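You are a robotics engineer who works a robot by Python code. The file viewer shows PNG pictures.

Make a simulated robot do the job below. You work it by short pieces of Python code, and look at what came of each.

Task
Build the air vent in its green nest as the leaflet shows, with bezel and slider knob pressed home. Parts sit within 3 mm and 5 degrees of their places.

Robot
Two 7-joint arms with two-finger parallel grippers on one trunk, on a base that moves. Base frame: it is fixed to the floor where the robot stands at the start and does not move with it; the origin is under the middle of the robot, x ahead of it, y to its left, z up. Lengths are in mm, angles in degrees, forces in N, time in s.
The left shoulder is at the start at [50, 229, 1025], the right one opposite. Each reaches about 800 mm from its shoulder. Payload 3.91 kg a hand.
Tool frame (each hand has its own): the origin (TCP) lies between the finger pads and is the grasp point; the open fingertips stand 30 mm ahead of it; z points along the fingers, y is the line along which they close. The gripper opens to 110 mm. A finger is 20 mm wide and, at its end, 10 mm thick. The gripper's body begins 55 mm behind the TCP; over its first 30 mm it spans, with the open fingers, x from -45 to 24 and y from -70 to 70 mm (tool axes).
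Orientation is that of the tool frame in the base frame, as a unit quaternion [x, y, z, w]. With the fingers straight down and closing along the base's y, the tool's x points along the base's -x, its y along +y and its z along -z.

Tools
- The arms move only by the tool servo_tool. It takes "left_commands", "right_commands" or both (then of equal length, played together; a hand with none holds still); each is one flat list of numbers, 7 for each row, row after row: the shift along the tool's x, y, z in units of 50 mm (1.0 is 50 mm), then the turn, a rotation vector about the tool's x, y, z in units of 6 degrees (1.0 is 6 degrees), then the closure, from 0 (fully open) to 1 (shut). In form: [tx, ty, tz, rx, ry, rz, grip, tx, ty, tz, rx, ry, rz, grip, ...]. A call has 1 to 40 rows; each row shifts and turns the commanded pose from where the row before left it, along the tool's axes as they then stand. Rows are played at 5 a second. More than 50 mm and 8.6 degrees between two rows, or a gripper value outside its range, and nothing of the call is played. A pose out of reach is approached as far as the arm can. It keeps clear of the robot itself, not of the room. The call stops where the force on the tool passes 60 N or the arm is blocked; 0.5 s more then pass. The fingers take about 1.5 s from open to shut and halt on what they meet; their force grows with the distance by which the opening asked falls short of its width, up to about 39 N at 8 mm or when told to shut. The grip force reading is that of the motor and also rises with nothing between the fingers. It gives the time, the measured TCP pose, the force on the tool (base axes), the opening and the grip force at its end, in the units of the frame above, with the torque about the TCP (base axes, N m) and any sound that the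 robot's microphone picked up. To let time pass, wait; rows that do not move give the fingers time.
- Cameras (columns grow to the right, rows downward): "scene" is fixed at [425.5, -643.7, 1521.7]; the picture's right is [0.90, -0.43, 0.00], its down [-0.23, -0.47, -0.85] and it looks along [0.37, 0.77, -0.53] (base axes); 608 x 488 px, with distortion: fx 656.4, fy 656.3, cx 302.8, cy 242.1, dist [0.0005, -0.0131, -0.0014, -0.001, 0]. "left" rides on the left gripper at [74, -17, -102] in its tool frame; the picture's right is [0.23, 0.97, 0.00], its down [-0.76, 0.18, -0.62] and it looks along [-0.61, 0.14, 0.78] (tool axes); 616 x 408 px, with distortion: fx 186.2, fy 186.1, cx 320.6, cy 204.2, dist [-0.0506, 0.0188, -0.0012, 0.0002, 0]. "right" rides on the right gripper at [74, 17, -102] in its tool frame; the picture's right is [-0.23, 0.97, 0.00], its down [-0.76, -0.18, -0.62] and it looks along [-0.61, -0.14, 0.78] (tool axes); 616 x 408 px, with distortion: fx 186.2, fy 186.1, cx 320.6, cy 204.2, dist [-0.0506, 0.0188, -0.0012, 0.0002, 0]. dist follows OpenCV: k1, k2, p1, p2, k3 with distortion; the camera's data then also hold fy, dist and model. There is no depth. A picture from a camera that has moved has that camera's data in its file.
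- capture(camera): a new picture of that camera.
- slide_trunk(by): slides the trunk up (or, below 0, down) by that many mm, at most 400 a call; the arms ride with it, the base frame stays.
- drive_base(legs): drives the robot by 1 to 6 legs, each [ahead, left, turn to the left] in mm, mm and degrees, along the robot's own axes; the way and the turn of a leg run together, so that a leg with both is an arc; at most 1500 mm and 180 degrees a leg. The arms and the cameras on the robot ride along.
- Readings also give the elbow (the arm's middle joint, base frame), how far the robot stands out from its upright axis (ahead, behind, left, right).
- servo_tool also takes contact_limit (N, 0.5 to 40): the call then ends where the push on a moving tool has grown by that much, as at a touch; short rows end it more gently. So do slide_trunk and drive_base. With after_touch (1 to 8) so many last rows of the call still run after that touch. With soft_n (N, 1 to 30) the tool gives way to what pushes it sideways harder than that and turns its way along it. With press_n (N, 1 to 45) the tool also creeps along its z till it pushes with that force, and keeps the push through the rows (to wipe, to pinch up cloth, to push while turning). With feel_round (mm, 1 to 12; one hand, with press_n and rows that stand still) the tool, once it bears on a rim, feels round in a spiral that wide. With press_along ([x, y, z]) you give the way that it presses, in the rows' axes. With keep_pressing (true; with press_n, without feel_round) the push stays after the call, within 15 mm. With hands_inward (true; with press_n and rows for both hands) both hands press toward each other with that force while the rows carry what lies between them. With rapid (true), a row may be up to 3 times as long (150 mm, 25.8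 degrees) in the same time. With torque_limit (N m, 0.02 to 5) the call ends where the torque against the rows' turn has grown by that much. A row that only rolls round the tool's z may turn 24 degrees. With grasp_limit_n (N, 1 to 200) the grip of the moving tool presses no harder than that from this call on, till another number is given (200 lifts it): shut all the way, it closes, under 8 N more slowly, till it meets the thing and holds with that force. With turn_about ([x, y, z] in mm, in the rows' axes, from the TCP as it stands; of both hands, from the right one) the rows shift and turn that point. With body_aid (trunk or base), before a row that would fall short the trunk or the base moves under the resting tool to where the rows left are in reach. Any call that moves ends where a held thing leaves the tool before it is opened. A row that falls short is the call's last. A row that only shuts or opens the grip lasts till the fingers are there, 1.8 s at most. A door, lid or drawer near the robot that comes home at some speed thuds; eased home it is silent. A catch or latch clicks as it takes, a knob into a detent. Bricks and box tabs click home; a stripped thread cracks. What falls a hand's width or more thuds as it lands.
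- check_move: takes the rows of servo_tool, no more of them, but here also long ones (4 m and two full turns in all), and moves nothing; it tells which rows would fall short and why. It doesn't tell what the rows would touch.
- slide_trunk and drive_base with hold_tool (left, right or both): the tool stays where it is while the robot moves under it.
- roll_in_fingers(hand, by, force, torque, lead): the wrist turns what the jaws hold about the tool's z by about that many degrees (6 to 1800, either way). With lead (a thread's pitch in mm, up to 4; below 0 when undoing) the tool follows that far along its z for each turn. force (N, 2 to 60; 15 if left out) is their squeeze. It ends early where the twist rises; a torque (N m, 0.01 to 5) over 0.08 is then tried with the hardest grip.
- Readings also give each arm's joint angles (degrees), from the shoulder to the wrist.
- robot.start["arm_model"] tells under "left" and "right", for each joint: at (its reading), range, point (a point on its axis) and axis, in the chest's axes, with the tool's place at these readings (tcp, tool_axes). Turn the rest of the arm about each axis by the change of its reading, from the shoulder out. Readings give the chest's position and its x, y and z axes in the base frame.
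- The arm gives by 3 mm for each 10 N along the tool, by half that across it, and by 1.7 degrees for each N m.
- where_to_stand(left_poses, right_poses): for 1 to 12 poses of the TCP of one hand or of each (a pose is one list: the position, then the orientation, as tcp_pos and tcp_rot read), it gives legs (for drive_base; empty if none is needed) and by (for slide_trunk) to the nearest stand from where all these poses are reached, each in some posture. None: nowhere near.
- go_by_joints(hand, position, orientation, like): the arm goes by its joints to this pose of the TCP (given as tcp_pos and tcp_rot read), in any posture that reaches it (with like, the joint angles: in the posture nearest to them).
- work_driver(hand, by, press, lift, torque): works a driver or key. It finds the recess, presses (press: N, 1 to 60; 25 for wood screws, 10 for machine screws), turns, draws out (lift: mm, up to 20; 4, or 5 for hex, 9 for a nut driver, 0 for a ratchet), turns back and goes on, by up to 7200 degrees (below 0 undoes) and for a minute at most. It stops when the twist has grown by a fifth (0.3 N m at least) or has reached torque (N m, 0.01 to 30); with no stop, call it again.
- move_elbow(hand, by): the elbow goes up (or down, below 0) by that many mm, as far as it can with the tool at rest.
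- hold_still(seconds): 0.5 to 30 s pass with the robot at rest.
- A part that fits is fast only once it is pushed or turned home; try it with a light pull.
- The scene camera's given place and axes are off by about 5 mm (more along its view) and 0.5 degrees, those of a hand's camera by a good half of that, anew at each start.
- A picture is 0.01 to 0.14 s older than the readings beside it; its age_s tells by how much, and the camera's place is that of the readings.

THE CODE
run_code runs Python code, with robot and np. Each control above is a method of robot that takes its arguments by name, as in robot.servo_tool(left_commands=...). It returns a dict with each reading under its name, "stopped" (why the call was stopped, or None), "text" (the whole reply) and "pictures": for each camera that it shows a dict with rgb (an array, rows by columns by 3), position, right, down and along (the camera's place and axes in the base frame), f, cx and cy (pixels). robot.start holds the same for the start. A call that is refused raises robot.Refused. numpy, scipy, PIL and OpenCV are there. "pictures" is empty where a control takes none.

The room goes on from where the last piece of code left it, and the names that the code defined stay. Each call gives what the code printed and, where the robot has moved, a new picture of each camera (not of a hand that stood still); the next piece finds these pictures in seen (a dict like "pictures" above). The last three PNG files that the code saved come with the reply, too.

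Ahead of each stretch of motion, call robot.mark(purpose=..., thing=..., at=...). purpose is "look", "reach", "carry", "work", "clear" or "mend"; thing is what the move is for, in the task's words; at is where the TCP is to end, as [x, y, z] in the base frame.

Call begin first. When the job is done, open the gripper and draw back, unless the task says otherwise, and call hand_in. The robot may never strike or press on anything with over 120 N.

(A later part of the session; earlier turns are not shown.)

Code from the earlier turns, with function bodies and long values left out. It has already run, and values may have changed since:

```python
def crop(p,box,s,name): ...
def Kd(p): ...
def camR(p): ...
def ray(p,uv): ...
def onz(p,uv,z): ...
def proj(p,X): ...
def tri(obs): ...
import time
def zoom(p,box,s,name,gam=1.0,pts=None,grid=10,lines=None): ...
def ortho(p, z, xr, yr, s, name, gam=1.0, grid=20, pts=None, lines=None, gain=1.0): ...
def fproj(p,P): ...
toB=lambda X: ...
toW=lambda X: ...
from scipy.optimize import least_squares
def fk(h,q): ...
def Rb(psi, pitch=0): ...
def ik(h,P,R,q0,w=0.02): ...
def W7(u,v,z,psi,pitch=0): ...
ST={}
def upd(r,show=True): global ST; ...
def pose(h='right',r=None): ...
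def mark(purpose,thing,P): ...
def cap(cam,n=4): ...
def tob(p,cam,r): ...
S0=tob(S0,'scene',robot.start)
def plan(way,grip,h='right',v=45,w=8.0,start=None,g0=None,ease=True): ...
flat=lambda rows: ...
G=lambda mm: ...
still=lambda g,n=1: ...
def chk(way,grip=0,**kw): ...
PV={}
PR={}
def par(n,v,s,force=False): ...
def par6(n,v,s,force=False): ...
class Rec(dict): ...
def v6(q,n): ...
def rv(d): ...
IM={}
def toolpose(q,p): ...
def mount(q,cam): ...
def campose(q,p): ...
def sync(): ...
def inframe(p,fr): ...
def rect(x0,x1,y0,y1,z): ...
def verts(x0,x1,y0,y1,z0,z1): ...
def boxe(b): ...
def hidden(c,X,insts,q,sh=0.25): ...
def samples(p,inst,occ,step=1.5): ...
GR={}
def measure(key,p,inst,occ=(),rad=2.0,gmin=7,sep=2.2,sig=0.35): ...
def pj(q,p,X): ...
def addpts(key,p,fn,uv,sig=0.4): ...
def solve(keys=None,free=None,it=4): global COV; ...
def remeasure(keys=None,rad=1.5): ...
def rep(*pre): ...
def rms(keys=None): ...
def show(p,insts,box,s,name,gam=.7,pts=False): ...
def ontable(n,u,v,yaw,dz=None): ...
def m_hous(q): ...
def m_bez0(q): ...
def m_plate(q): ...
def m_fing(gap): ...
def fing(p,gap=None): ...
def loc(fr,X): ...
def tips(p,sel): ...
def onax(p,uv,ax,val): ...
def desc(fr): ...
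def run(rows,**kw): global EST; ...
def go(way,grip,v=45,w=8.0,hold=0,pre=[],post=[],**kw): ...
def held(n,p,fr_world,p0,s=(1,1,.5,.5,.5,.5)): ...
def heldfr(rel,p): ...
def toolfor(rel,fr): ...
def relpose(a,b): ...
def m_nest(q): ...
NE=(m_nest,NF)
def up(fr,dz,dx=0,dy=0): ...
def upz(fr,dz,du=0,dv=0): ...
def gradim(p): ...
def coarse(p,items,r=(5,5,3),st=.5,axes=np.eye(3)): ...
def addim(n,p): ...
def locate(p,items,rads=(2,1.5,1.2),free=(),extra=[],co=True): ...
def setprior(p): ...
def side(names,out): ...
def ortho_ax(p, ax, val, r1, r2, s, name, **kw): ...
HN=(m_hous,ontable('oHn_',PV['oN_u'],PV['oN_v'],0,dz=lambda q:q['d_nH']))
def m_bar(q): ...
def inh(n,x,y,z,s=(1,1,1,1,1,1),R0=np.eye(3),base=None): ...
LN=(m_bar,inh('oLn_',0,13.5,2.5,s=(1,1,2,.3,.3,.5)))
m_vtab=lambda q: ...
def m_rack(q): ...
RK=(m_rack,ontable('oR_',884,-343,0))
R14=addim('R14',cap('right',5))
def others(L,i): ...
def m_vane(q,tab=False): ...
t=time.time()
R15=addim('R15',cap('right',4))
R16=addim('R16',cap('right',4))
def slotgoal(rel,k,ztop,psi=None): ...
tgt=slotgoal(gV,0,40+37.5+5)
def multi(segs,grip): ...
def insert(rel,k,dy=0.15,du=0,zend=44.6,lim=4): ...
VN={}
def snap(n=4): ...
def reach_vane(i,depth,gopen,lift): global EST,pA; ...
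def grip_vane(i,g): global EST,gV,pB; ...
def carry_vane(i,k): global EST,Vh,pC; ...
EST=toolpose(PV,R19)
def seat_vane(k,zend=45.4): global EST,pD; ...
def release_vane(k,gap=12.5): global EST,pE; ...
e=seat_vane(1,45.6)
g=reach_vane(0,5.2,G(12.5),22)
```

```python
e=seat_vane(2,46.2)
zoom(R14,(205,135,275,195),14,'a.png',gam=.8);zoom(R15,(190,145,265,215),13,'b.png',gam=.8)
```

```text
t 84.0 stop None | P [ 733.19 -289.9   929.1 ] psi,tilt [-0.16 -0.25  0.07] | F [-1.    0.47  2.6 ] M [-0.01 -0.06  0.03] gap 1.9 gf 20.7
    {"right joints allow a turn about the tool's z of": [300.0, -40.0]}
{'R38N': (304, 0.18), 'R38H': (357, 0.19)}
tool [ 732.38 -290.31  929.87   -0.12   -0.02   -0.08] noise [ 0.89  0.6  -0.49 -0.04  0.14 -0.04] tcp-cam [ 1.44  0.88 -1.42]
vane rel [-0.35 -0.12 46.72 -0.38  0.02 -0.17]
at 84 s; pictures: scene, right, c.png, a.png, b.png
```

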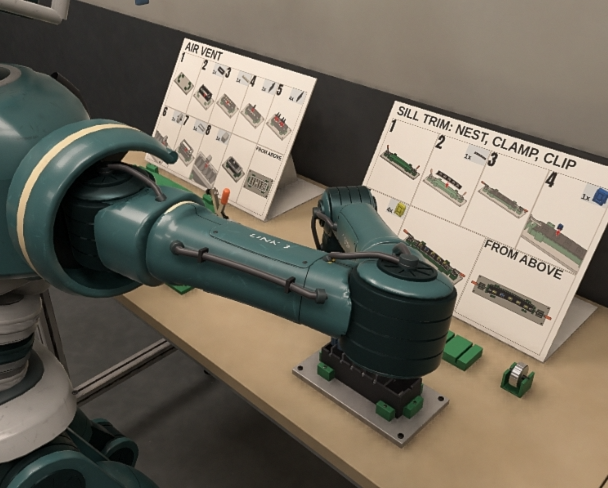

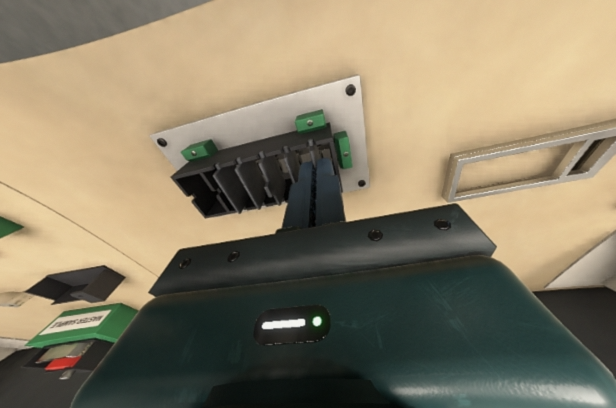

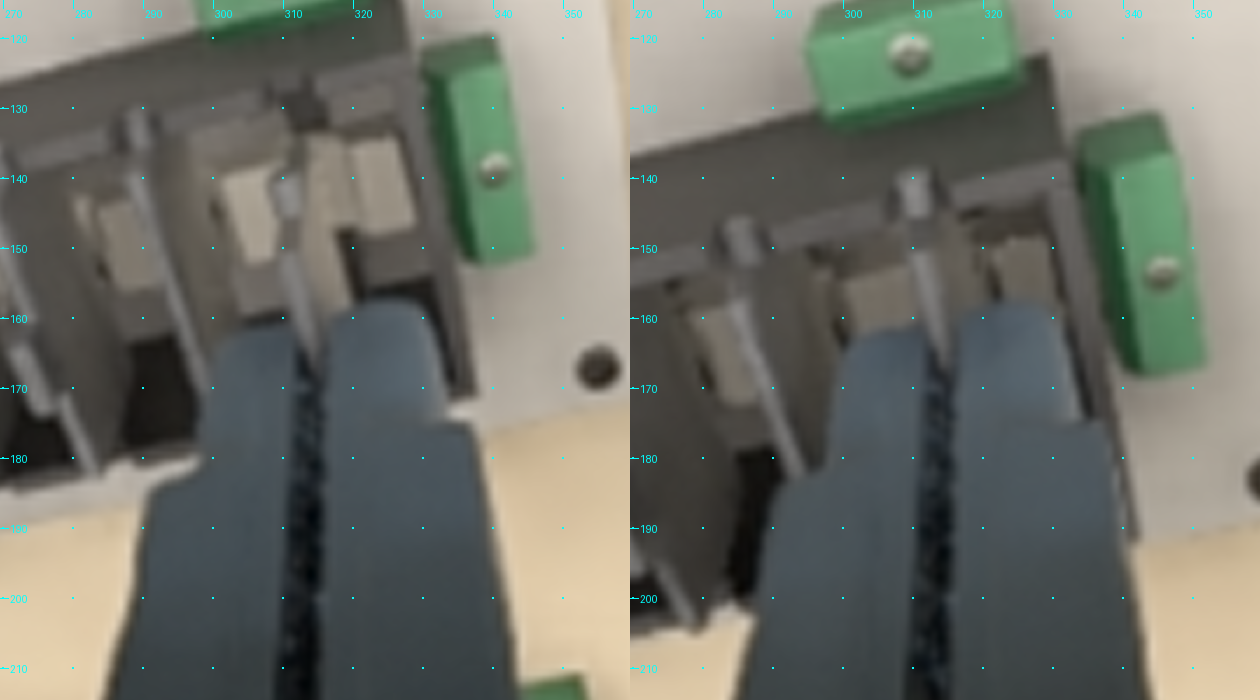

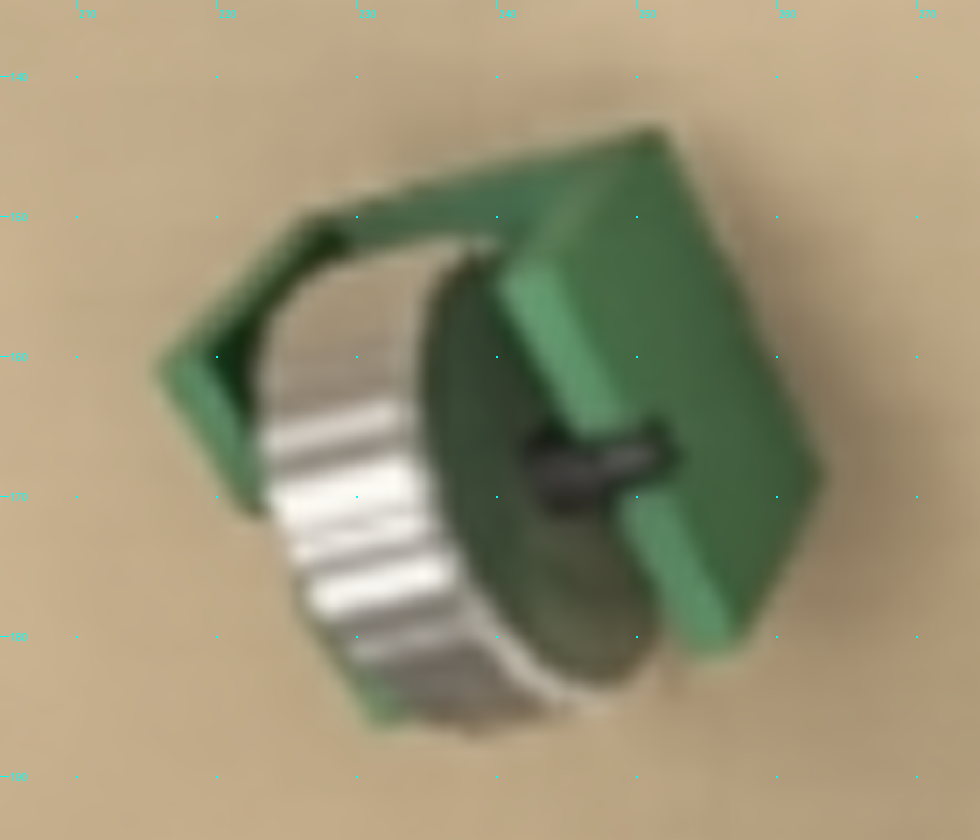

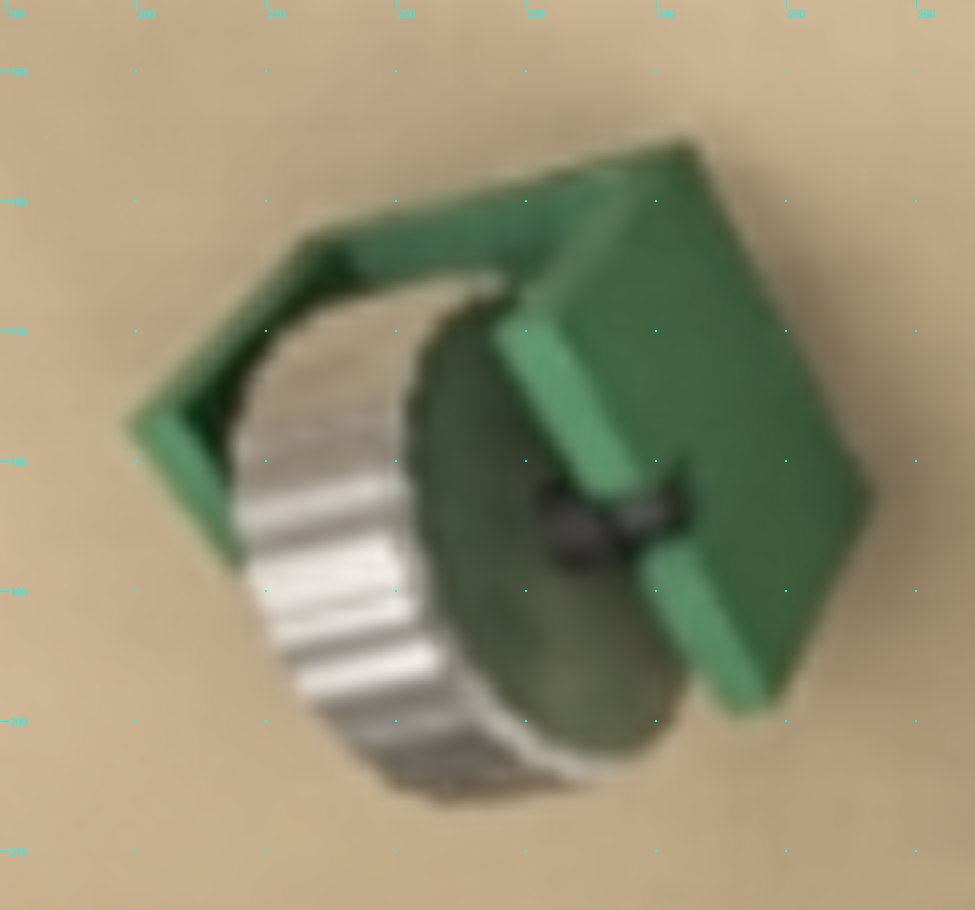

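```python
release_vane(2,9)
print(tri([(S0,(500,386.3)),(R14,(251.8,143.5)),(R15,(242.7,155.2))]))
print(tri([(S0,(534.3,372.8)),(R14,(231,186.7))]))
print(tri([(S0,(514,361.7)),(R14,(257.5,181.3)),(R15,(249,199))]))
print(onz(R15,[[242.7,155.2],[257,183],[213,162.7]],PV['zt']))
for n,v,s in [('sW',36,2),('sL',31,2),('sH',30,3),('st',4,1),('wR',17,1),('wT',12,1),('wz',26,3)]: par('d_'+n,v,s)
def m_stand(q):
    w,l,h,t=q['d_sW']/2,q['d_sL']/2,q['d_sH'],q['d_st']; b1=(-w,w,-l,-l+t,0,h);b2=(-w,w,l-t,l,0,h)
    return rect(-w,w,-l,l,0)+rect(*b1[:4],h)+rect(*b2[:4],h)+verts(-w,w,-l,l,0,h),[b1,b2,(-w,w,-l,l,0,3)]
def m_wheel(q):
    r,t=q['d_wR'],q['d_wT']/2; a=np.linspace(0,2*np.pi,21); rr=r*1.008
    E=[((rr*np.cos(a[i]),s*t,rr*np.sin(a[i])),(rr*np.cos(a[i+1]),s*t,rr*np.sin(a[i+1]))) for s in (-1,1) for i in range(20)]
    return E,[(-r*np.cos(b),r*np.cos(b),-t,t,-r*np.sin(b),r*np.sin(b)) for b in np.radians(np.arange(6,90,6))]
```

```text
t 84.6 stop None | P [ 733.06 -290.28  929.1 ] psi,tilt [-0.16 -0.23 -0.04] | F [-0.39 -1.35 -0.2 ] M [0.02 0.02 0.03] gap 8.3 gf 0.0
    {'left_mean force': [0.03, -0.04, -0.12], 'right_mean force': [-0.1, 0.16, 0.97], "right joints allow a turn about the tool's z of": [300.0, -40.0]}
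{'R39N': (316, 0.16), 'R39H': (393, 0.14), 'R39V0': (78, 0.25), 'R39V-2': (65, 0.27), 'R39V-1': (83, 0.21), 'R39V1': (31, 0.23), 'R39V2': (54, 0.3)}
tool [ 732.15 -290.65  929.06   -0.11   -0.22   -0.04] noise [ 0.11 -0.39 -0.74 -0.    0.03 -0.05] tcp-cam [ 0.94 -0.08 -0.73]
0 [-0.08  0.02 46.2   1.31 -0.05 -0.09]
-2 [ 1.04 -0.15 46.79 -1.03 -0.05 -0.13]
-1 [ 0.7  -0.14 46.72  1.57 -0.08 -0.45]
1 [ 1.08 -0.11 46.56 -1.19  0.02  0.15]
2 [-0.31  0.25 45.91 -0.58  0.    0.07]
(array([ 867.82, -477.32,  849.43]), [array([0., 0.]), array([ 0.1, -0.2]), array([-0.1,  0.2])])
(array([ 899.21, -509.34,  876.01]), [array([ 0.4, -0.3]), array([ 0.2, -0.7])])
(array([ 899.35, -477.5 ,  876.51]), [array([ 0.4, -0.3]), array([-0. , -0.7]), array([ 0.2, -0. ])])
[[ 867.96 -477.57  848.57]
 [ 899.69 -477.67  848.57]
 [ 868.09 -509.61  848.57]]
at 85 s; pictures: scene, right
```

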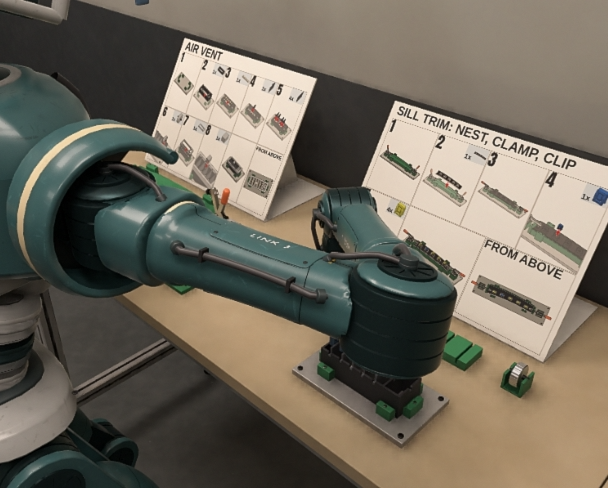

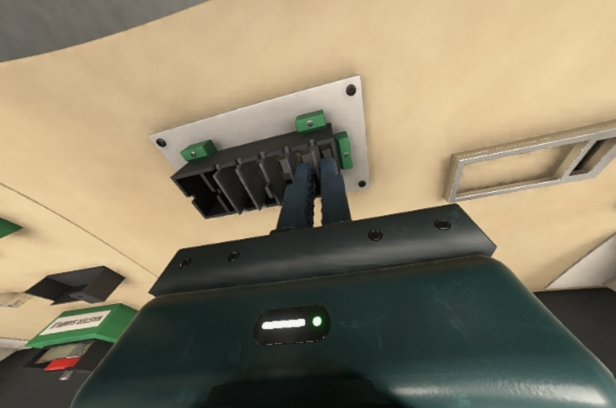

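```python
for n,v in [('sW',32),('sL',32),('sH',28),('st',3.5)]: PV['d_'+n]=v;PR['d_'+n]=(v,1.5)
SD=(m_stand,ontable('oS_',883.7,-493.5,0.1)); WS=(m_wheel,inh('oW_',0,0,0,s=(.3,.7,.05,.1,.01,.3),base=lambda q:up(SD[1](q),q['d_wz'])))
vw=(S0,R14,R15,R16,IM['R20'],IM['R25'])
for rad in (2.5,2,1.5,1.2):
    for p in vw:
        measure(p['name']+'SD',p,SD,[WS],rad=min(rad,1.5));measure(p['name']+'W',p,WS,[SD],rad=rad,sig=.6)
    solve([p['name']+k for p in vw for k in ('SD','W')],free=['oS_','oW_','d_s','d_w'],it=3)
rep('oS_','oW_','d_s','d_w');print(WS[1](PV)[0])
show(R15,[SD,WS],(190,145,265,215),9,'a.png');show(S0,[SD,WS],(490,352,545,405),12,'b.png');side(['a.png','b.png'],'c.png')
ortho_ax(inframe(R38,HN[1](PV)) if 'R38' in globals() else inframe(IM['R38'],HN[1](PV)),1,-68.3,(20,50),(-28,28),14,'a.png',gam=.6,grid=5)
wc=WS[1](PV)[0]; g=(wc+[0,0,PV['d_wR']-9+30],Rb(0.1)); a=upz(EST,24)
rows=plan([a],G(9),start=EST,v=14)+plan([upz(a,20,22,-25),upz(g,50,-22,28),upz(g,22)],G(26),start=a,v=38)+plan([g],G(26),start=upz(g,22),v=11,ease=False)
print(robot.check_move(right_commands=flat(rows))['text'])
```

```text
oS_ {'u': ((883.8), (0.04)), 'v': ((-493.24), (0.05)), 'a': ((0.5), (0.12))}
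oW_ {'0': ((0.11), (0.13)), '1': ((0.16), (0.19)), '2': ((-0.0), (0.05)), '3': ((-0.02), (0.1)), '4': ((0.0), (0.01)), '5': ((-0.25), (0.25))}
d_s {'eat': (2.5, 0), 'W': ((31.7), (0.08)), 'L': ((31.43), (0.08)), 'H': ((27.83), (0.07)), 't': ((4.0), (0.07))}
d_w {'R': ((16.46), (0.1)), 'T': ((12.43), (0.14)), 'z': ((24.32), (0.24))}
[ 883.91 -493.09  872.89]
right hand would fall short: row 11, 12 (row 11: joint 7 at its end (1 is at the shoulder); short by 5.0 mm and 0.0 degrees; another posture of the arm reaches the last pose; with body_aid the robot looks for a place from which the rows are in reach)
at 85 s; pictures: scene, c.png, a.png
```

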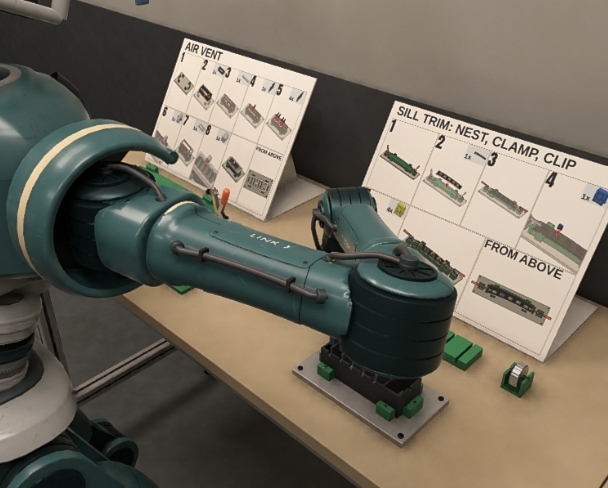

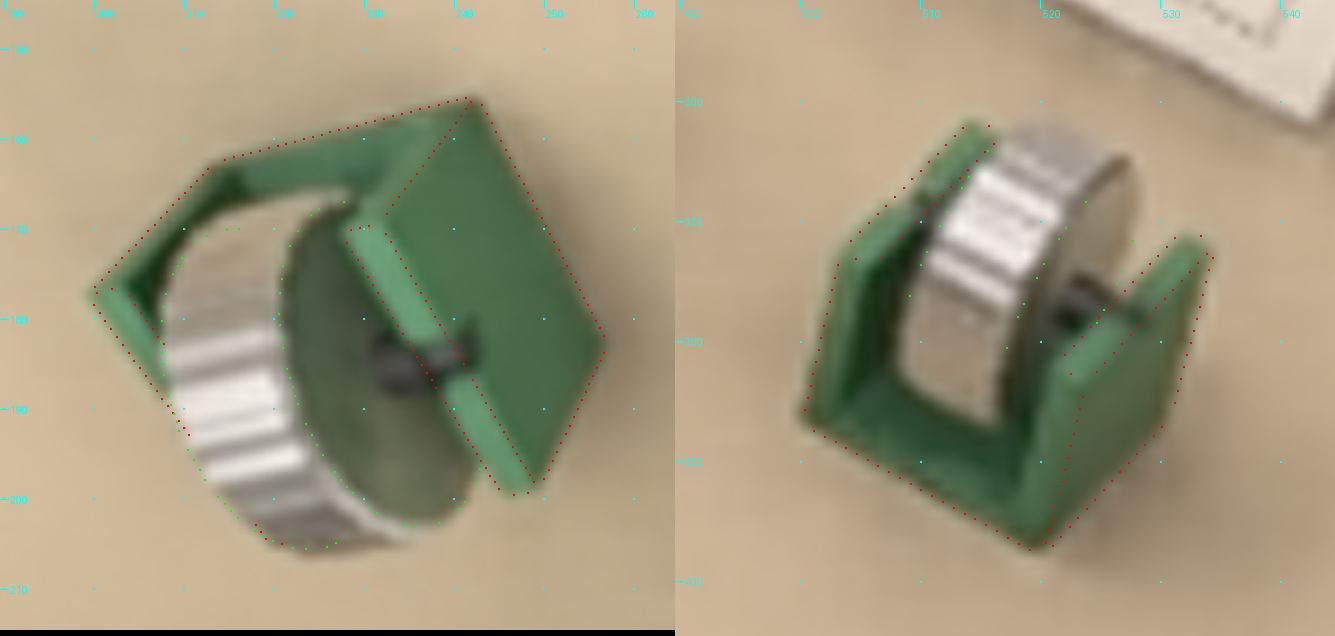

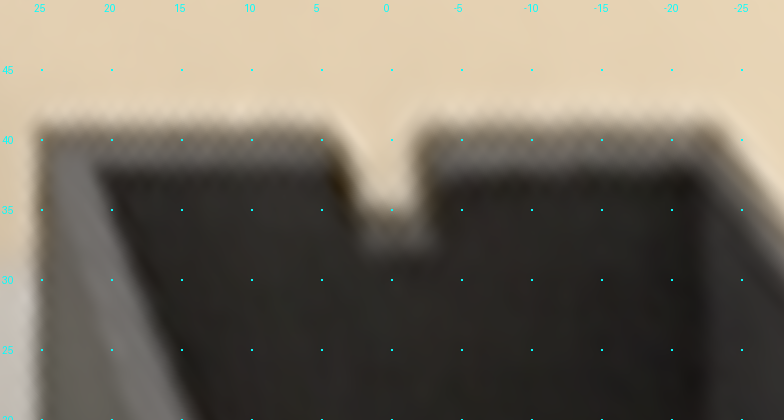

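```python
PV['d_wR']=18;PR['d_wR']=(18,1);PV['d_wz']=23.3;PV['oW_0']=0
for rad in (1.5,1.2,1.2):
    for p in vw: measure(p['name']+'W',p,WS,[SD],rad=rad,sig=.6)
    solve([p['name']+k for p in vw for k in ('SD','W')],free=['oS_','oW_','d_s','d_w'],it=3)
rep('oW_','d_w');wc=WS[1](PV)[0];print(wc)
show(R15,[SD,WS],(190,145,265,215),9,'a.png');show(S0,[SD,WS],(490,352,545,405),12,'b.png');side(['a.png','b.png'],'c.png')
for pit in (8,12,16):
    Rw=Rb(0.2,pit); g=(wc-Rw[:,2]*(9.5+30),Rw); a=upz(EST,24)
    rows=plan([a],G(9),start=EST,v=14)+plan([upz(a,20,22,-25),upz(g,50,-22,28),upz(g,22)],G(26),start=a,v=38)+plan([g],G(26),start=upz(g,22),v=11,ease=False)
    e2=(np.array([733.4,-398.4,894])-Rw[:,2]*39.5,Rw)
    print(pit,robot.check_move(right_commands=flat(rows+plan([(g[0],Rb(5,pit)),upz(g,50),upz(e2,40),e2],1,start=g)))['text'])
```

```text
oW_ {'0': ((0.19), (0.13)), '1': ((0.3), (0.17)), '2': ((-0.0), (0.05)), '3': ((-0.01), (0.1)), '4': ((-0.0), (0.01)), '5': ((-0.31), (0.25))}
d_w {'R': ((17.13), (0.11)), 'T': ((12.37), (0.13)), 'z': ((23.66), (0.24))}
[ 884.   -492.94  872.24]
8 right hand would fall short: row 11, 14 (row 11: joint 7 at its end (1 is at the shoulder); short by 7.0 mm and 0.0 degrees; another posture of the arm reaches the last pose; with body_aid the robot looks for a place from which the rows are in reach)
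12 right hand would fall short: row 14 (row 14: joint 7 at its end (1 is at the shoulder); short by 1.0 mm and 4.0 degrees; another posture of the arm reaches the last pose; with body_aid the robot looks for a place from which the rows are in reach)
16 right hand would fall short: row 14 (row 14: joint 7 at its end (1 is at the shoulder); short by 1.0 mm and 3.0 degrees; another posture of the arm reaches the last pose; with body_aid the robot looks for a place from which the rows are in reach)
at 85 s; pictures: scene, c.png
```

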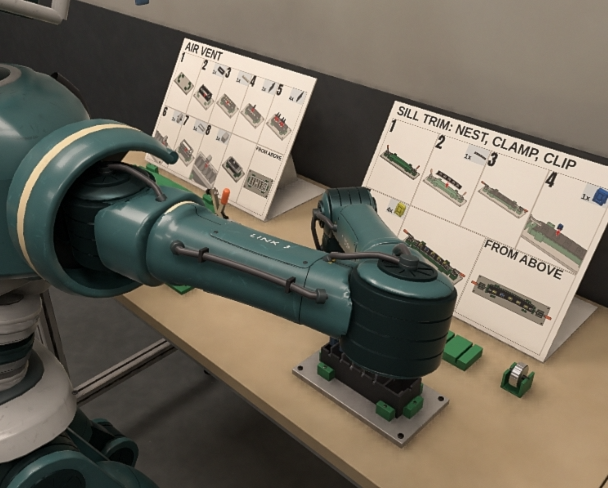

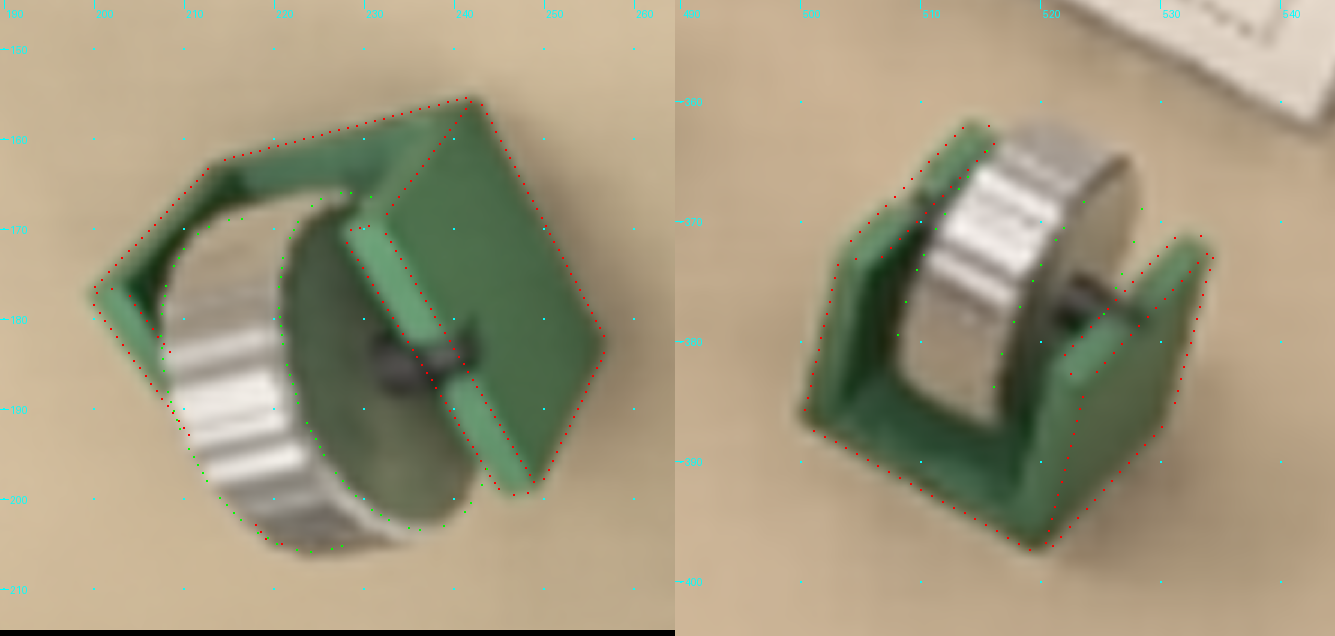

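```python
PV['d_wR']=17;PR['d_wR']=(17,.5);PV['d_wz']=26.2;PR['d_wz']=(26,1);PV['oW_0']=0;PV['oW_1']=1
for rad in (1.5,1.2,1.2):
    for p in vw: measure(p['name']+'W',p,WS,[SD],rad=rad,sig=.3 if p is S0 else .7)
    solve([p['name']+k for p in vw for k in ('SD','W')],free=['oS_','oW_','d_s','d_w'],it=3)
rep('oW_','d_w');wc=WS[1](PV)[0];print(wc)
show(R15,[SD,WS],(190,145,265,215),9,'a.png');show(S0,[SD,WS],(490,352,545,405),12,'b.png');side(['a.png','b.png'],'c.png')
Rw=Rb(0.1,18); g=(wc-Rw[:,2]*41,Rw); a=upz(EST,24); hov=upz(g,16)
rows=plan([a],G(9),start=EST,v=14)+plan([upz(a,20,22,-25),upz(g,52,-22,28),hov],G(26),start=a,v=36)
c=robot.check_move(right_commands=flat(rows+plan([g],G(26),start=hov)))['text']; print(c); assert c.startswith('every')
mark('reach','thumbwheel',hov[0]); run(rows); print(ST['right_joint angles'])
pW=snap(5); SW=addim('SW',cap('scene',4))
locate(pW,[('RK',RK,[fing(pW)]),('N',NE,[HN]),('SD',SD,[WS,fing(pW)])],extra=[('W',WS,[SD,fing(pW)])],free=['oW_1'])
EST=toolpose(PV,pW); print(WS[1](PV)[0],EST[0]-hov[0])
show(pW,[SD,WS,RK,fing(pW)],(260,100,400,220),8,'a.png')
```

```text
oW_ {'0': ((-0.03), (0.11)), '1': ((0.62), (0.12)), '2': ((-0.0), (0.05)), '3': ((-0.03), (0.1)), '4': ((0.0), (0.01)), '5': ((-0.12), (0.25))}
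d_w {'R': ((16.4), (0.11)), 'T': ((12.04), (0.14)), 'z': ((24.85), (0.19))}
[ 883.77 -492.62  873.42]
every row is in reach
t 87.4 stop None | P [ 872.13 -491.79  926.7 ] psi,tilt [  0.09 -17.51  -0.1 ] | F [ 0.18 -0.39 -0.1 ] M [-0.04 -0.01 -0.02] gap 26.1 gf 0.1
    {"right joints allow a turn about the tool's z of": [340.0, 0.0]}
[92.6, 81.4, -107.9, 89.3, -92.3, 57.4, -171.0]
{'R40RK': (535, 0.09), 'R40SD': (88, 0.12), 'R40W': (28, 0.2)}
tool [ 871.54 -492.45  927.46    0.31  -17.5    -0.21] noise [-0.7  -0.71 -0.55 -0.03  0.04  0.04] tcp-cam [-0.15 -0.02 -1.36]
[ 883.78 -493.11  873.42] [ 0.44  0.18 -0.95]
at 87 s; pictures: scene, right, c.png, a.png
```

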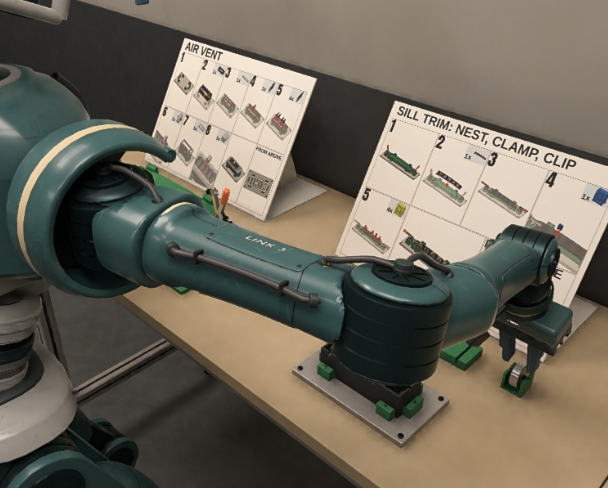

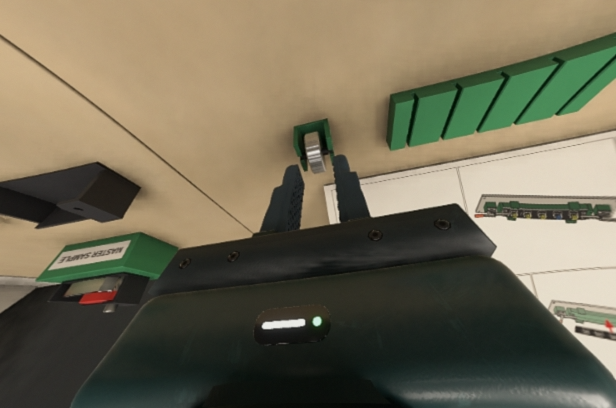

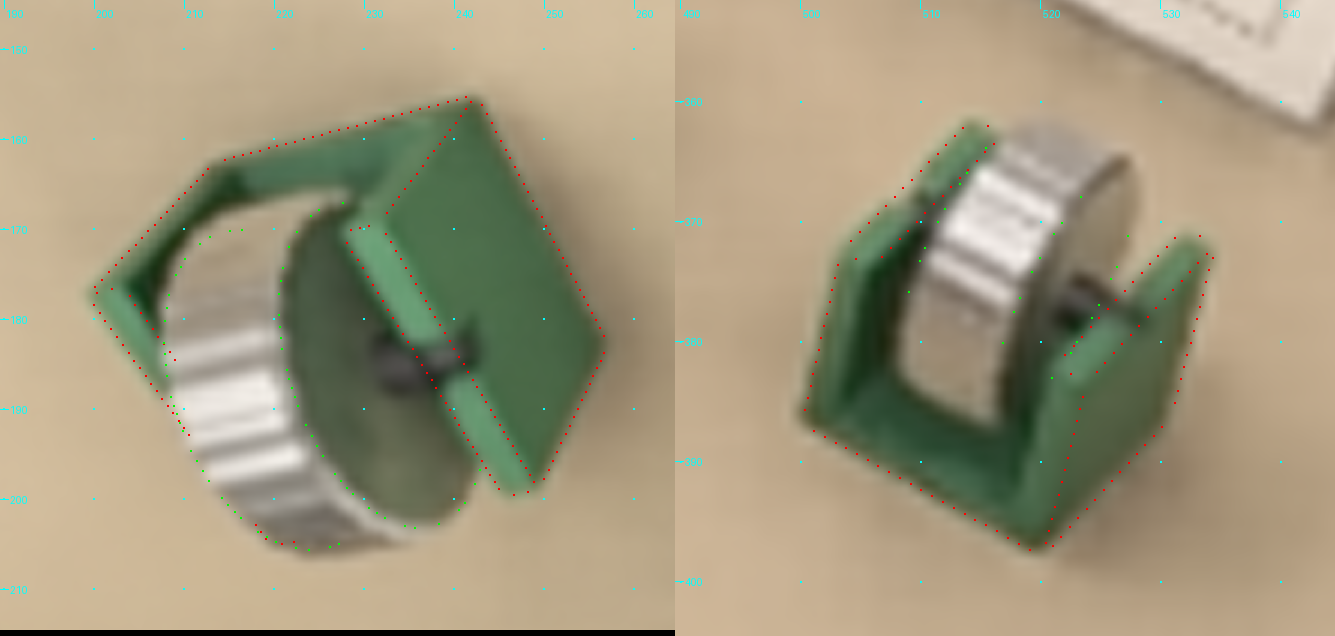

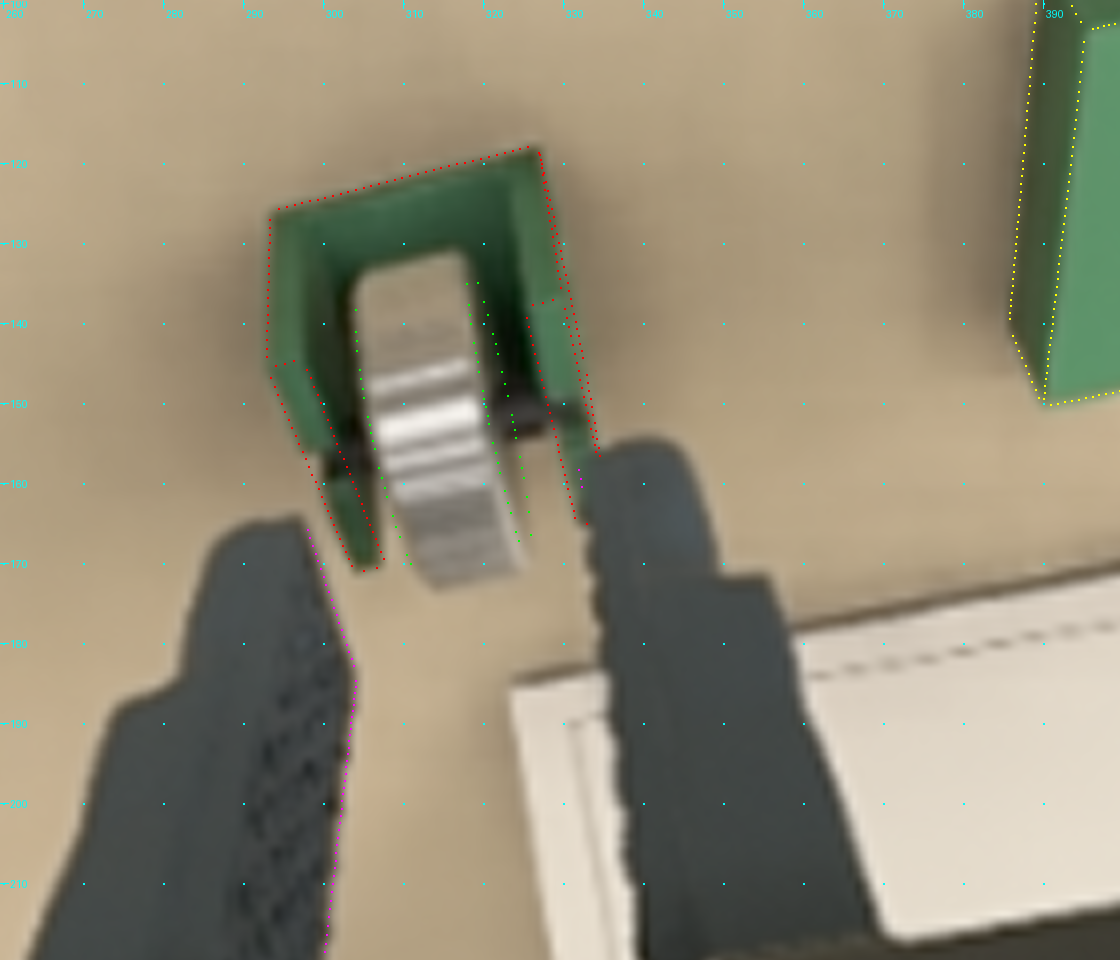

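```python
obs=[(pW,(311,131.8)),(pW,(319,172.2)),(R15,(222,166.3)),(R15,(228,205.8)),(R14,(233,152.2)),(R14,(241,186.4))]
def f(x):
    o=[]
    for p,uv in obs:
        v=ray(p,[uv])[0][[0,2]]; v/=np.linalg.norm(v); d=np.array([883.8,x[0]])-p['position'][[0,2]]; o.append(abs(d[0]*v[1]-d[1]*v[0])-x[1])
    return o
s=least_squares(f,[874,17]); print(s.x,s.x[0]-PV['zt'],s.fun)
print(onax(pW,[[331,151],[301,158.3]],0,883.8),onax(R15,[[240.5,183.7]],0,883.8))
PV['d_wz']=s.x[0]-PV['zt'];PR['d_wz']=(PV['d_wz'],.05);PV['d_wR']=s.x[1];PR['d_wR']=(s.x[1],.05)
for k in [k for k in GR if k.endswith('W')]: GR.pop(k)
```

```text
[872.32  17.82] 23.74149511522603 [ 0.1   0.02 -0.09 -0.18 -0.05  0.2 ]
[[ 883.8  -479.28  874.77]
 [ 883.8  -506.86  875.83]] [[ 883.8  -479.24  873.41]]
at 87 s; pictures: none, as the robot has not moved
```

```python
wc=WS[1](PV)[0]; Rw=Rb(0.1,18); g=(wc-Rw[:,2]*41,Rw)
mark('reach','thumbwheel',g[0]); go([g],G(22),v=9)
pA=snap(); locate(pA,[('RK',RK,[fing(pA)]),('SD',SD,[WS,fing(pA)])]); EST=toolpose(PV,pA); print(EST[0]-g[0]); assert np.abs(EST[0]-g[0]).max()<1.3
run(still(1.0),grasp_limit_n=18); assert 10<ST['right_finger_gap']<13.5
pB=snap(); locate(pB,[('RK',RK,[fing(pB)]),('SD',SD,[WS,fing(pB)])]); EST=toolpose(PV,pB)
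t=EST[1].T@(wc-EST[0]); t[1]=0; print(t)
gW=held('gW_',pB,(EST[0]+EST[1]@t,WS[1](PV)[1]),pB,s=(.2,.2,.2,.2,.01,.2))
YW=(-PV['d_hL']/2+PV['d_ht']+PV['d_hd']-PV['d_ht']/2)/2; print(YW)
def wgoal(z): Rg=Rb(PV['oHn_a'],18); return (up(HN[1](PV),z,0,YW)[0]-Rg@gW(PV)[0],Rg)
tgt=wgoal(58); a=upz(EST,16)
mark('carry','thumbwheel',tgt[0])
run(plan([a],1.0,start=EST,v=10)+plan([upz(EST,50,-14,8),upz(tgt,22,50,-30),upz(tgt,16,8,-4),tgt],1.0,start=a,v=30))
pC=snap(5); Wh=(m_wheel,heldfr(gW,pC)); vs=list(VN.values())
locate(pC,[('N',NE,[fing(pC),HN,Wh]+vs),('H',HN,[fing(pC),NE,Wh,LN]+vs)]); EST=toolpose(PV,pC)
print('wheel rel',relpose(HN[1](PV),Wh[1](PV))-[0,YW,0,0,0,0])
show(pC,[HN,Wh,LN,NE]+vs+[fing(pC)],(220,60,500,230),5,'a.png')
zoom(pB,(280,125,350,200),9,'b.png',gam=.7);zoom(pC,(280,125,350,200),9,'c.png',gam=.7);side(['b.png','c.png'],'c.png')
```

```text
t 88.3 stop None | P [ 872.37 -493.16  912.4 ] psi,tilt [  0.05 -17.94   0.31] | F [ 0.34 -0.23  0.2 ] M [0.01 0.01 0.01] gap 21.9 gf 0.1
    {"right joints allow a turn about the tool's z of": [340.0, 0.0]}
{'R41RK': (532, 0.09), 'R41SD': (71, 0.1)}
tool [ 870.72 -493.76  912.67    0.16  -17.94    0.1 ] noise [-0.69 -0.26  0.47 -0.09  0.07  0.02] tcp-cam [0.88 0.26 0.11]
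[-0.39 -0.64  1.37]
Traceback (most recent call last):
  File "code53", line 4, in <module>
    pA=snap(); locate(pA,[('RK',RK,[fing(pA)]),('SD',SD,[WS,fing(pA)])]); EST=toolpose(PV,pA); print(EST[0]-g[0]); assert np.abs(EST[0]-g[0]).max()<1.3
                                                                                                                          ^^^^^^^^^^^^^^^^^^^^^^^^^^^^^
AssertionError
at 88 s; pictures: scene, right
```

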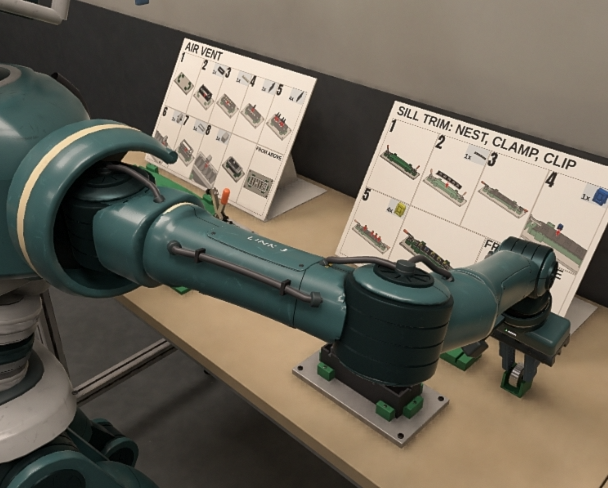

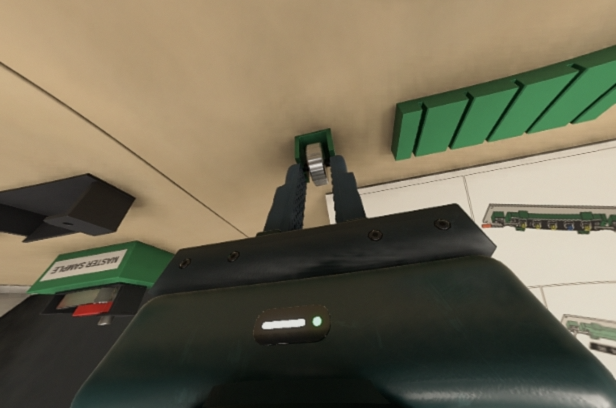

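```python
go([upz(EST,-1.2,.2,.5)],G(18),post=still(1.0),grasp_limit_n=18); assert 10<ST['right_finger_gap']<13.5
pB=snap(); locate(pB,[('RK',RK,[fing(pB)]),('SD',SD,[WS,fing(pB)])]); EST=toolpose(PV,pB)
t=EST[1].T@(wc-EST[0]); print(t); t[1]=0
gW=held('gW_',pB,(EST[0]+EST[1]@t,WS[1](PV)[1]),pB,s=(.2,.2,.2,.2,.01,.2))
YW=(-PV['d_hL']/2+PV['d_ht']+PV['d_hd']-PV['d_ht']/2)/2; print(YW)
def wgoal(z): Rg=Rb(PV['oHn_a'],18); return (up(HN[1](PV),z,0,YW)[0]-Rg@gW(PV)[0],Rg)
tgt=wgoal(58); a=upz(EST,16)
mark('carry','thumbwheel',tgt[0])
run(plan([a],1.0,start=EST,v=10)+plan([upz(EST,50,-14,8),upz(tgt,22,50,-30),upz(tgt,16,8,-4),tgt],1.0,start=a,v=30))
pC=snap(5); Wh=(m_wheel,heldfr(gW,pC)); vs=list(VN.values())
locate(pC,[('N',NE,[fing(pC),HN,Wh]+vs),('H',HN,[fing(pC),NE,Wh,LN]+vs)]); EST=toolpose(PV,pC)
print('wheel rel',relpose(HN[1](PV),Wh[1](PV))-[0,YW,0,0,0,0])
show(pC,[HN,Wh,LN,NE]+vs+[fing(pC)],(220,60,500,230),5,'a.png')
zoom(pB,(280,125,350,200),9,'b.png',gam=.7);zoom(pC,(280,125,350,200),9,'c.png',gam=.7);side(['b.png','c.png'],'c.png')
```

```text
t 89.5 stop None | P [ 871.37 -492.69  910.6 ] psi,tilt [ -0.06 -18.06   0.3 ] | F [-0.08 -0.5  -0.2 ] M [-0.01  0.    0.02] gap 11.0 gf 17.6
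    {"right joints allow a turn about the tool's z of": [340.0, 0.0]}
{'R42RK': (536, 0.08), 'R42SD': (57, 0.1)}
tool [ 870.51 -492.91  910.9     0.17  -17.91    0.14] noise [-0.74 -0.27  0.36 -0.04  0.03  0.  ] tcp-cam [ 0.09 -0.1   0.01]
[-0.76 -0.33 40.8 ]
-55.03334315175499
t 92.4 stop None | P [ 721.08 -397.54  954.7 ] psi,tilt [ -0.02 -18.13   0.05] | F [-0.18  0.39  0.4 ] M [0.   0.01 0.02] gap 11.0 gf 17.8
    {"right joints allow a turn about the tool's z of": [330.0, -20.0]}
{'R43N': (491, 0.59), 'R43H': (420, 0.25)}
tool [ 721.03 -396.86  953.59    0.18  -17.98    0.2 ] noise [-0.06  0.39 -0.05  0.16  0.21  0.1 ] tcp-cam [-0.25  0.1   0.63]
wheel rel [ 0.82  1.73 56.32  0.03 -0.07  0.36]
at 92 s; pictures: scene, right, a.png, c.png
```

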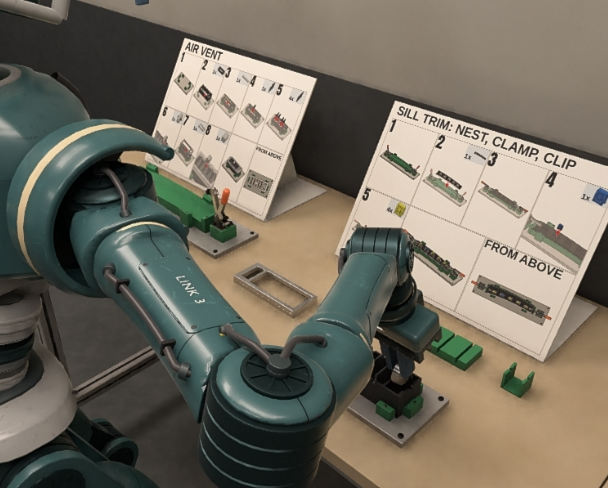

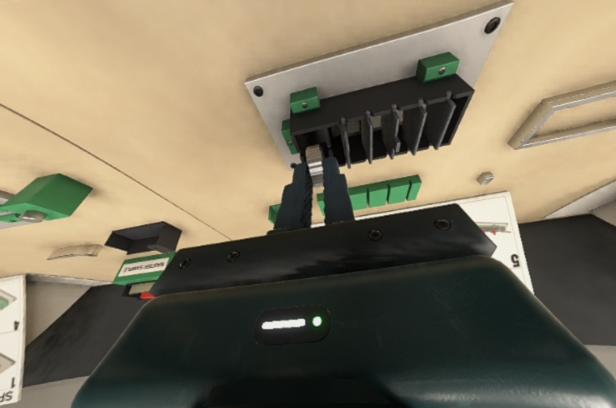

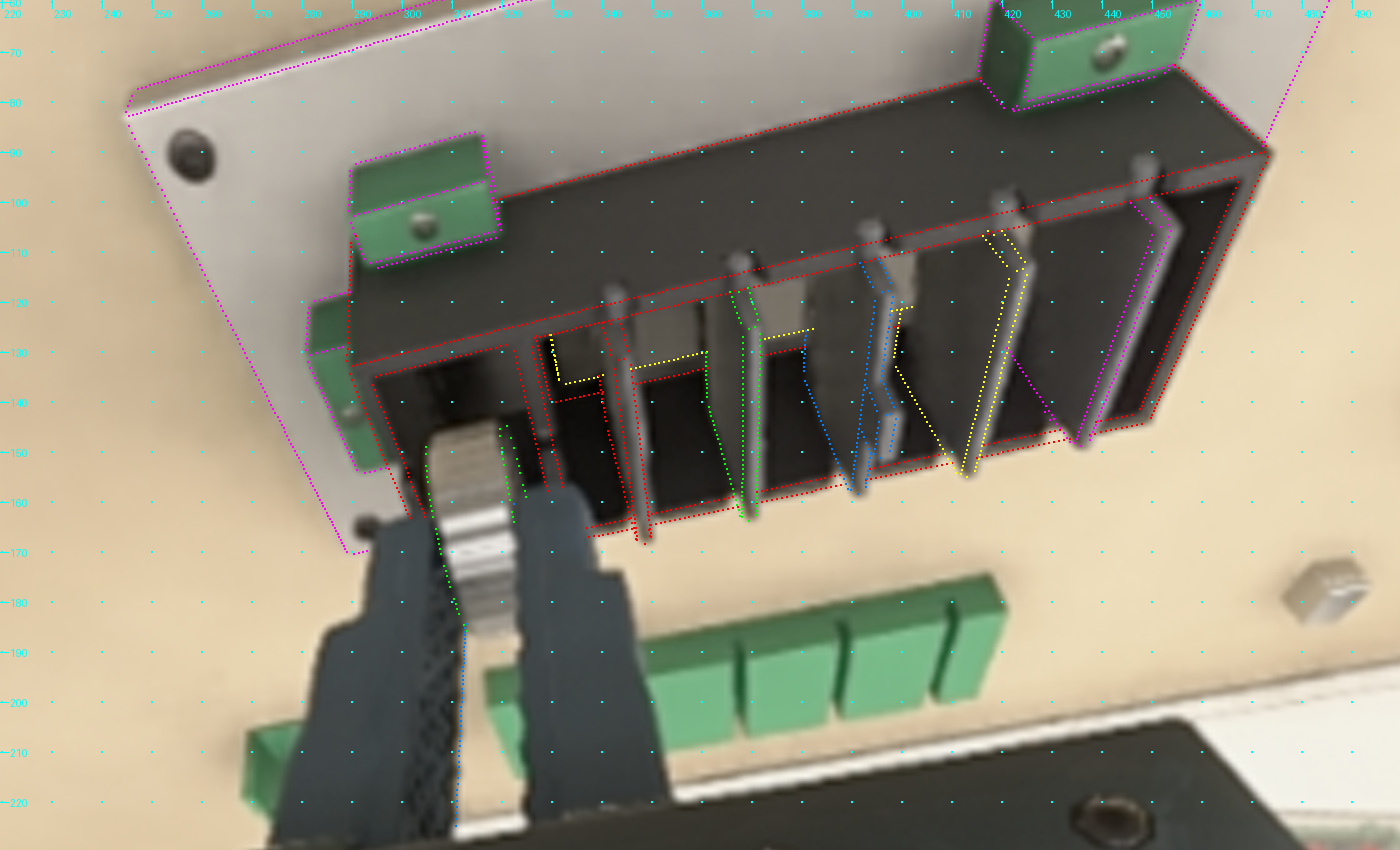

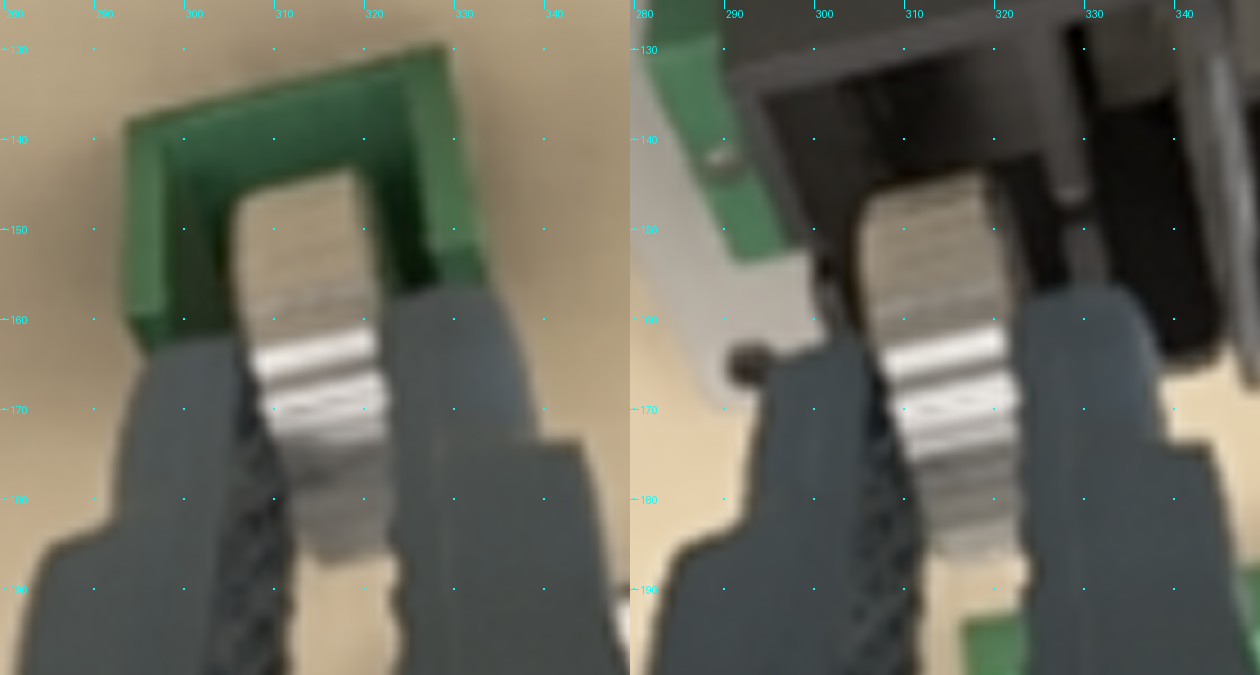

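```python
print(ST['right_joint angles'],toB(ST['right_elbow']))
t0=time.time()
HN2=(m_hous,ontable('oHm_',PV['oHn_u'],PV['oHn_v'],PV['oHn_a'],dz=lambda q:q['d_nH']))
locate(pC,[('N',NE,[fing(pC),HN2,Wh]+vs),('H',HN2,[fing(pC),NE,Wh,LN]+vs),('RK',RK,[fing(pC),Wh])],free=['oHm_'],co=False)
solve(it=2); print(time.time()-t0)
rms(['R43N','R43H','R43RK']);rep('oHm_','oHn_','oN_','d_h','d_n','d_k','zt','c_right')
print('wheel rel',relpose(HN2[1](PV),Wh[1](PV))-[0,YW,0,0,0,0], toolpose(PV,pB)[1].T@(WS[1](PV)[0]-toolpose(PV,pB)[0]))
SX=addim('SX',cap('scene',6)); show(SX,[HN2,Wh,NE],(365,345,440,425),12,'b.png')
show(pC,[HN2,Wh,NE]+vs+[fing(pC)],(235,0,525,180),5,'a.png')
```

```text
[94.9, 107.3, -106.7, 132.6, -107.9, 66.0, -151.4] [ 387.52 -512.64 1179.2 ]
{'R43N': (502, 0.54), 'R43H': (416, 0.18), 'R43RK': (165, 0.1)}
tool [ 720.86 -396.49  953.76    0.2   -18.08    0.07] noise [-0.35  0.96 -0.11  0.04  0.11  0.08] tcp-cam [-0.25  0.1   0.63]
3.494762659072876
{'R43N': (502, 0.48), 'R43H': (416, 0.16), 'R43RK': (165, 0.1)}
oHm_ {'u': ((733.48), (0.16)), 'v': ((-342.88), (0.14)), 'a': ((0.06), (0.09))}
oHn_ {'u': ((733.42), (0.15)), 'v': ((-343.18), (0.13)), 'a': ((0.15), (0.05))}
oN_ {'u': ((733.68), (0.15)), 'v': ((-343.16), (0.13)), 'a': ((0.1), (0.05))}
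d_h {'W': ((49.6), (0.05)), 'L': ((139.67), (0.11)), 'H': ((39.58), (0.05)), 't': ((2.9), (0.01)), 'd': ((-41.57), (0.04))}
d_n {'W': ((108.13), (0.09)), 'L': ((198.08), (0.15)), 'H': ((10.09), (0.08)), 'h': ((0.9), (0.22)), 'x': ((45.86), (0.11)), 'y': ((90.96), (0.11))}
d_k {'x': ((25.49), (0.04)), 't': ((11.69), (0.04)), 'y': ((70.63), (0.07)), 'h': ((17.45), (0.04)), 'y0': ((42.34), (0.04)), 'y1': ((65.81), (0.05)), 'e': ((14.76), (0.02)), 'c': ((3.2), (0.04)), 'cz': ((3.8), (0.09))}
zt {'': ((848.86), (0.31))}
c_right {'0': ((-3.2), (0.13)), '1': ((1.49), (0.09)), '2': ((-1.01), (0.29)), '3': ((-0.3), (0.03)), '4': ((0.42), (0.03)), '5': ((0.02), (0.04))}
wheel rel [ 1.01  1.49 56.46 -0.1  -0.25  0.37] [-0.53 -0.25 40.28]
at 92 s; pictures: b.png, a.png
```

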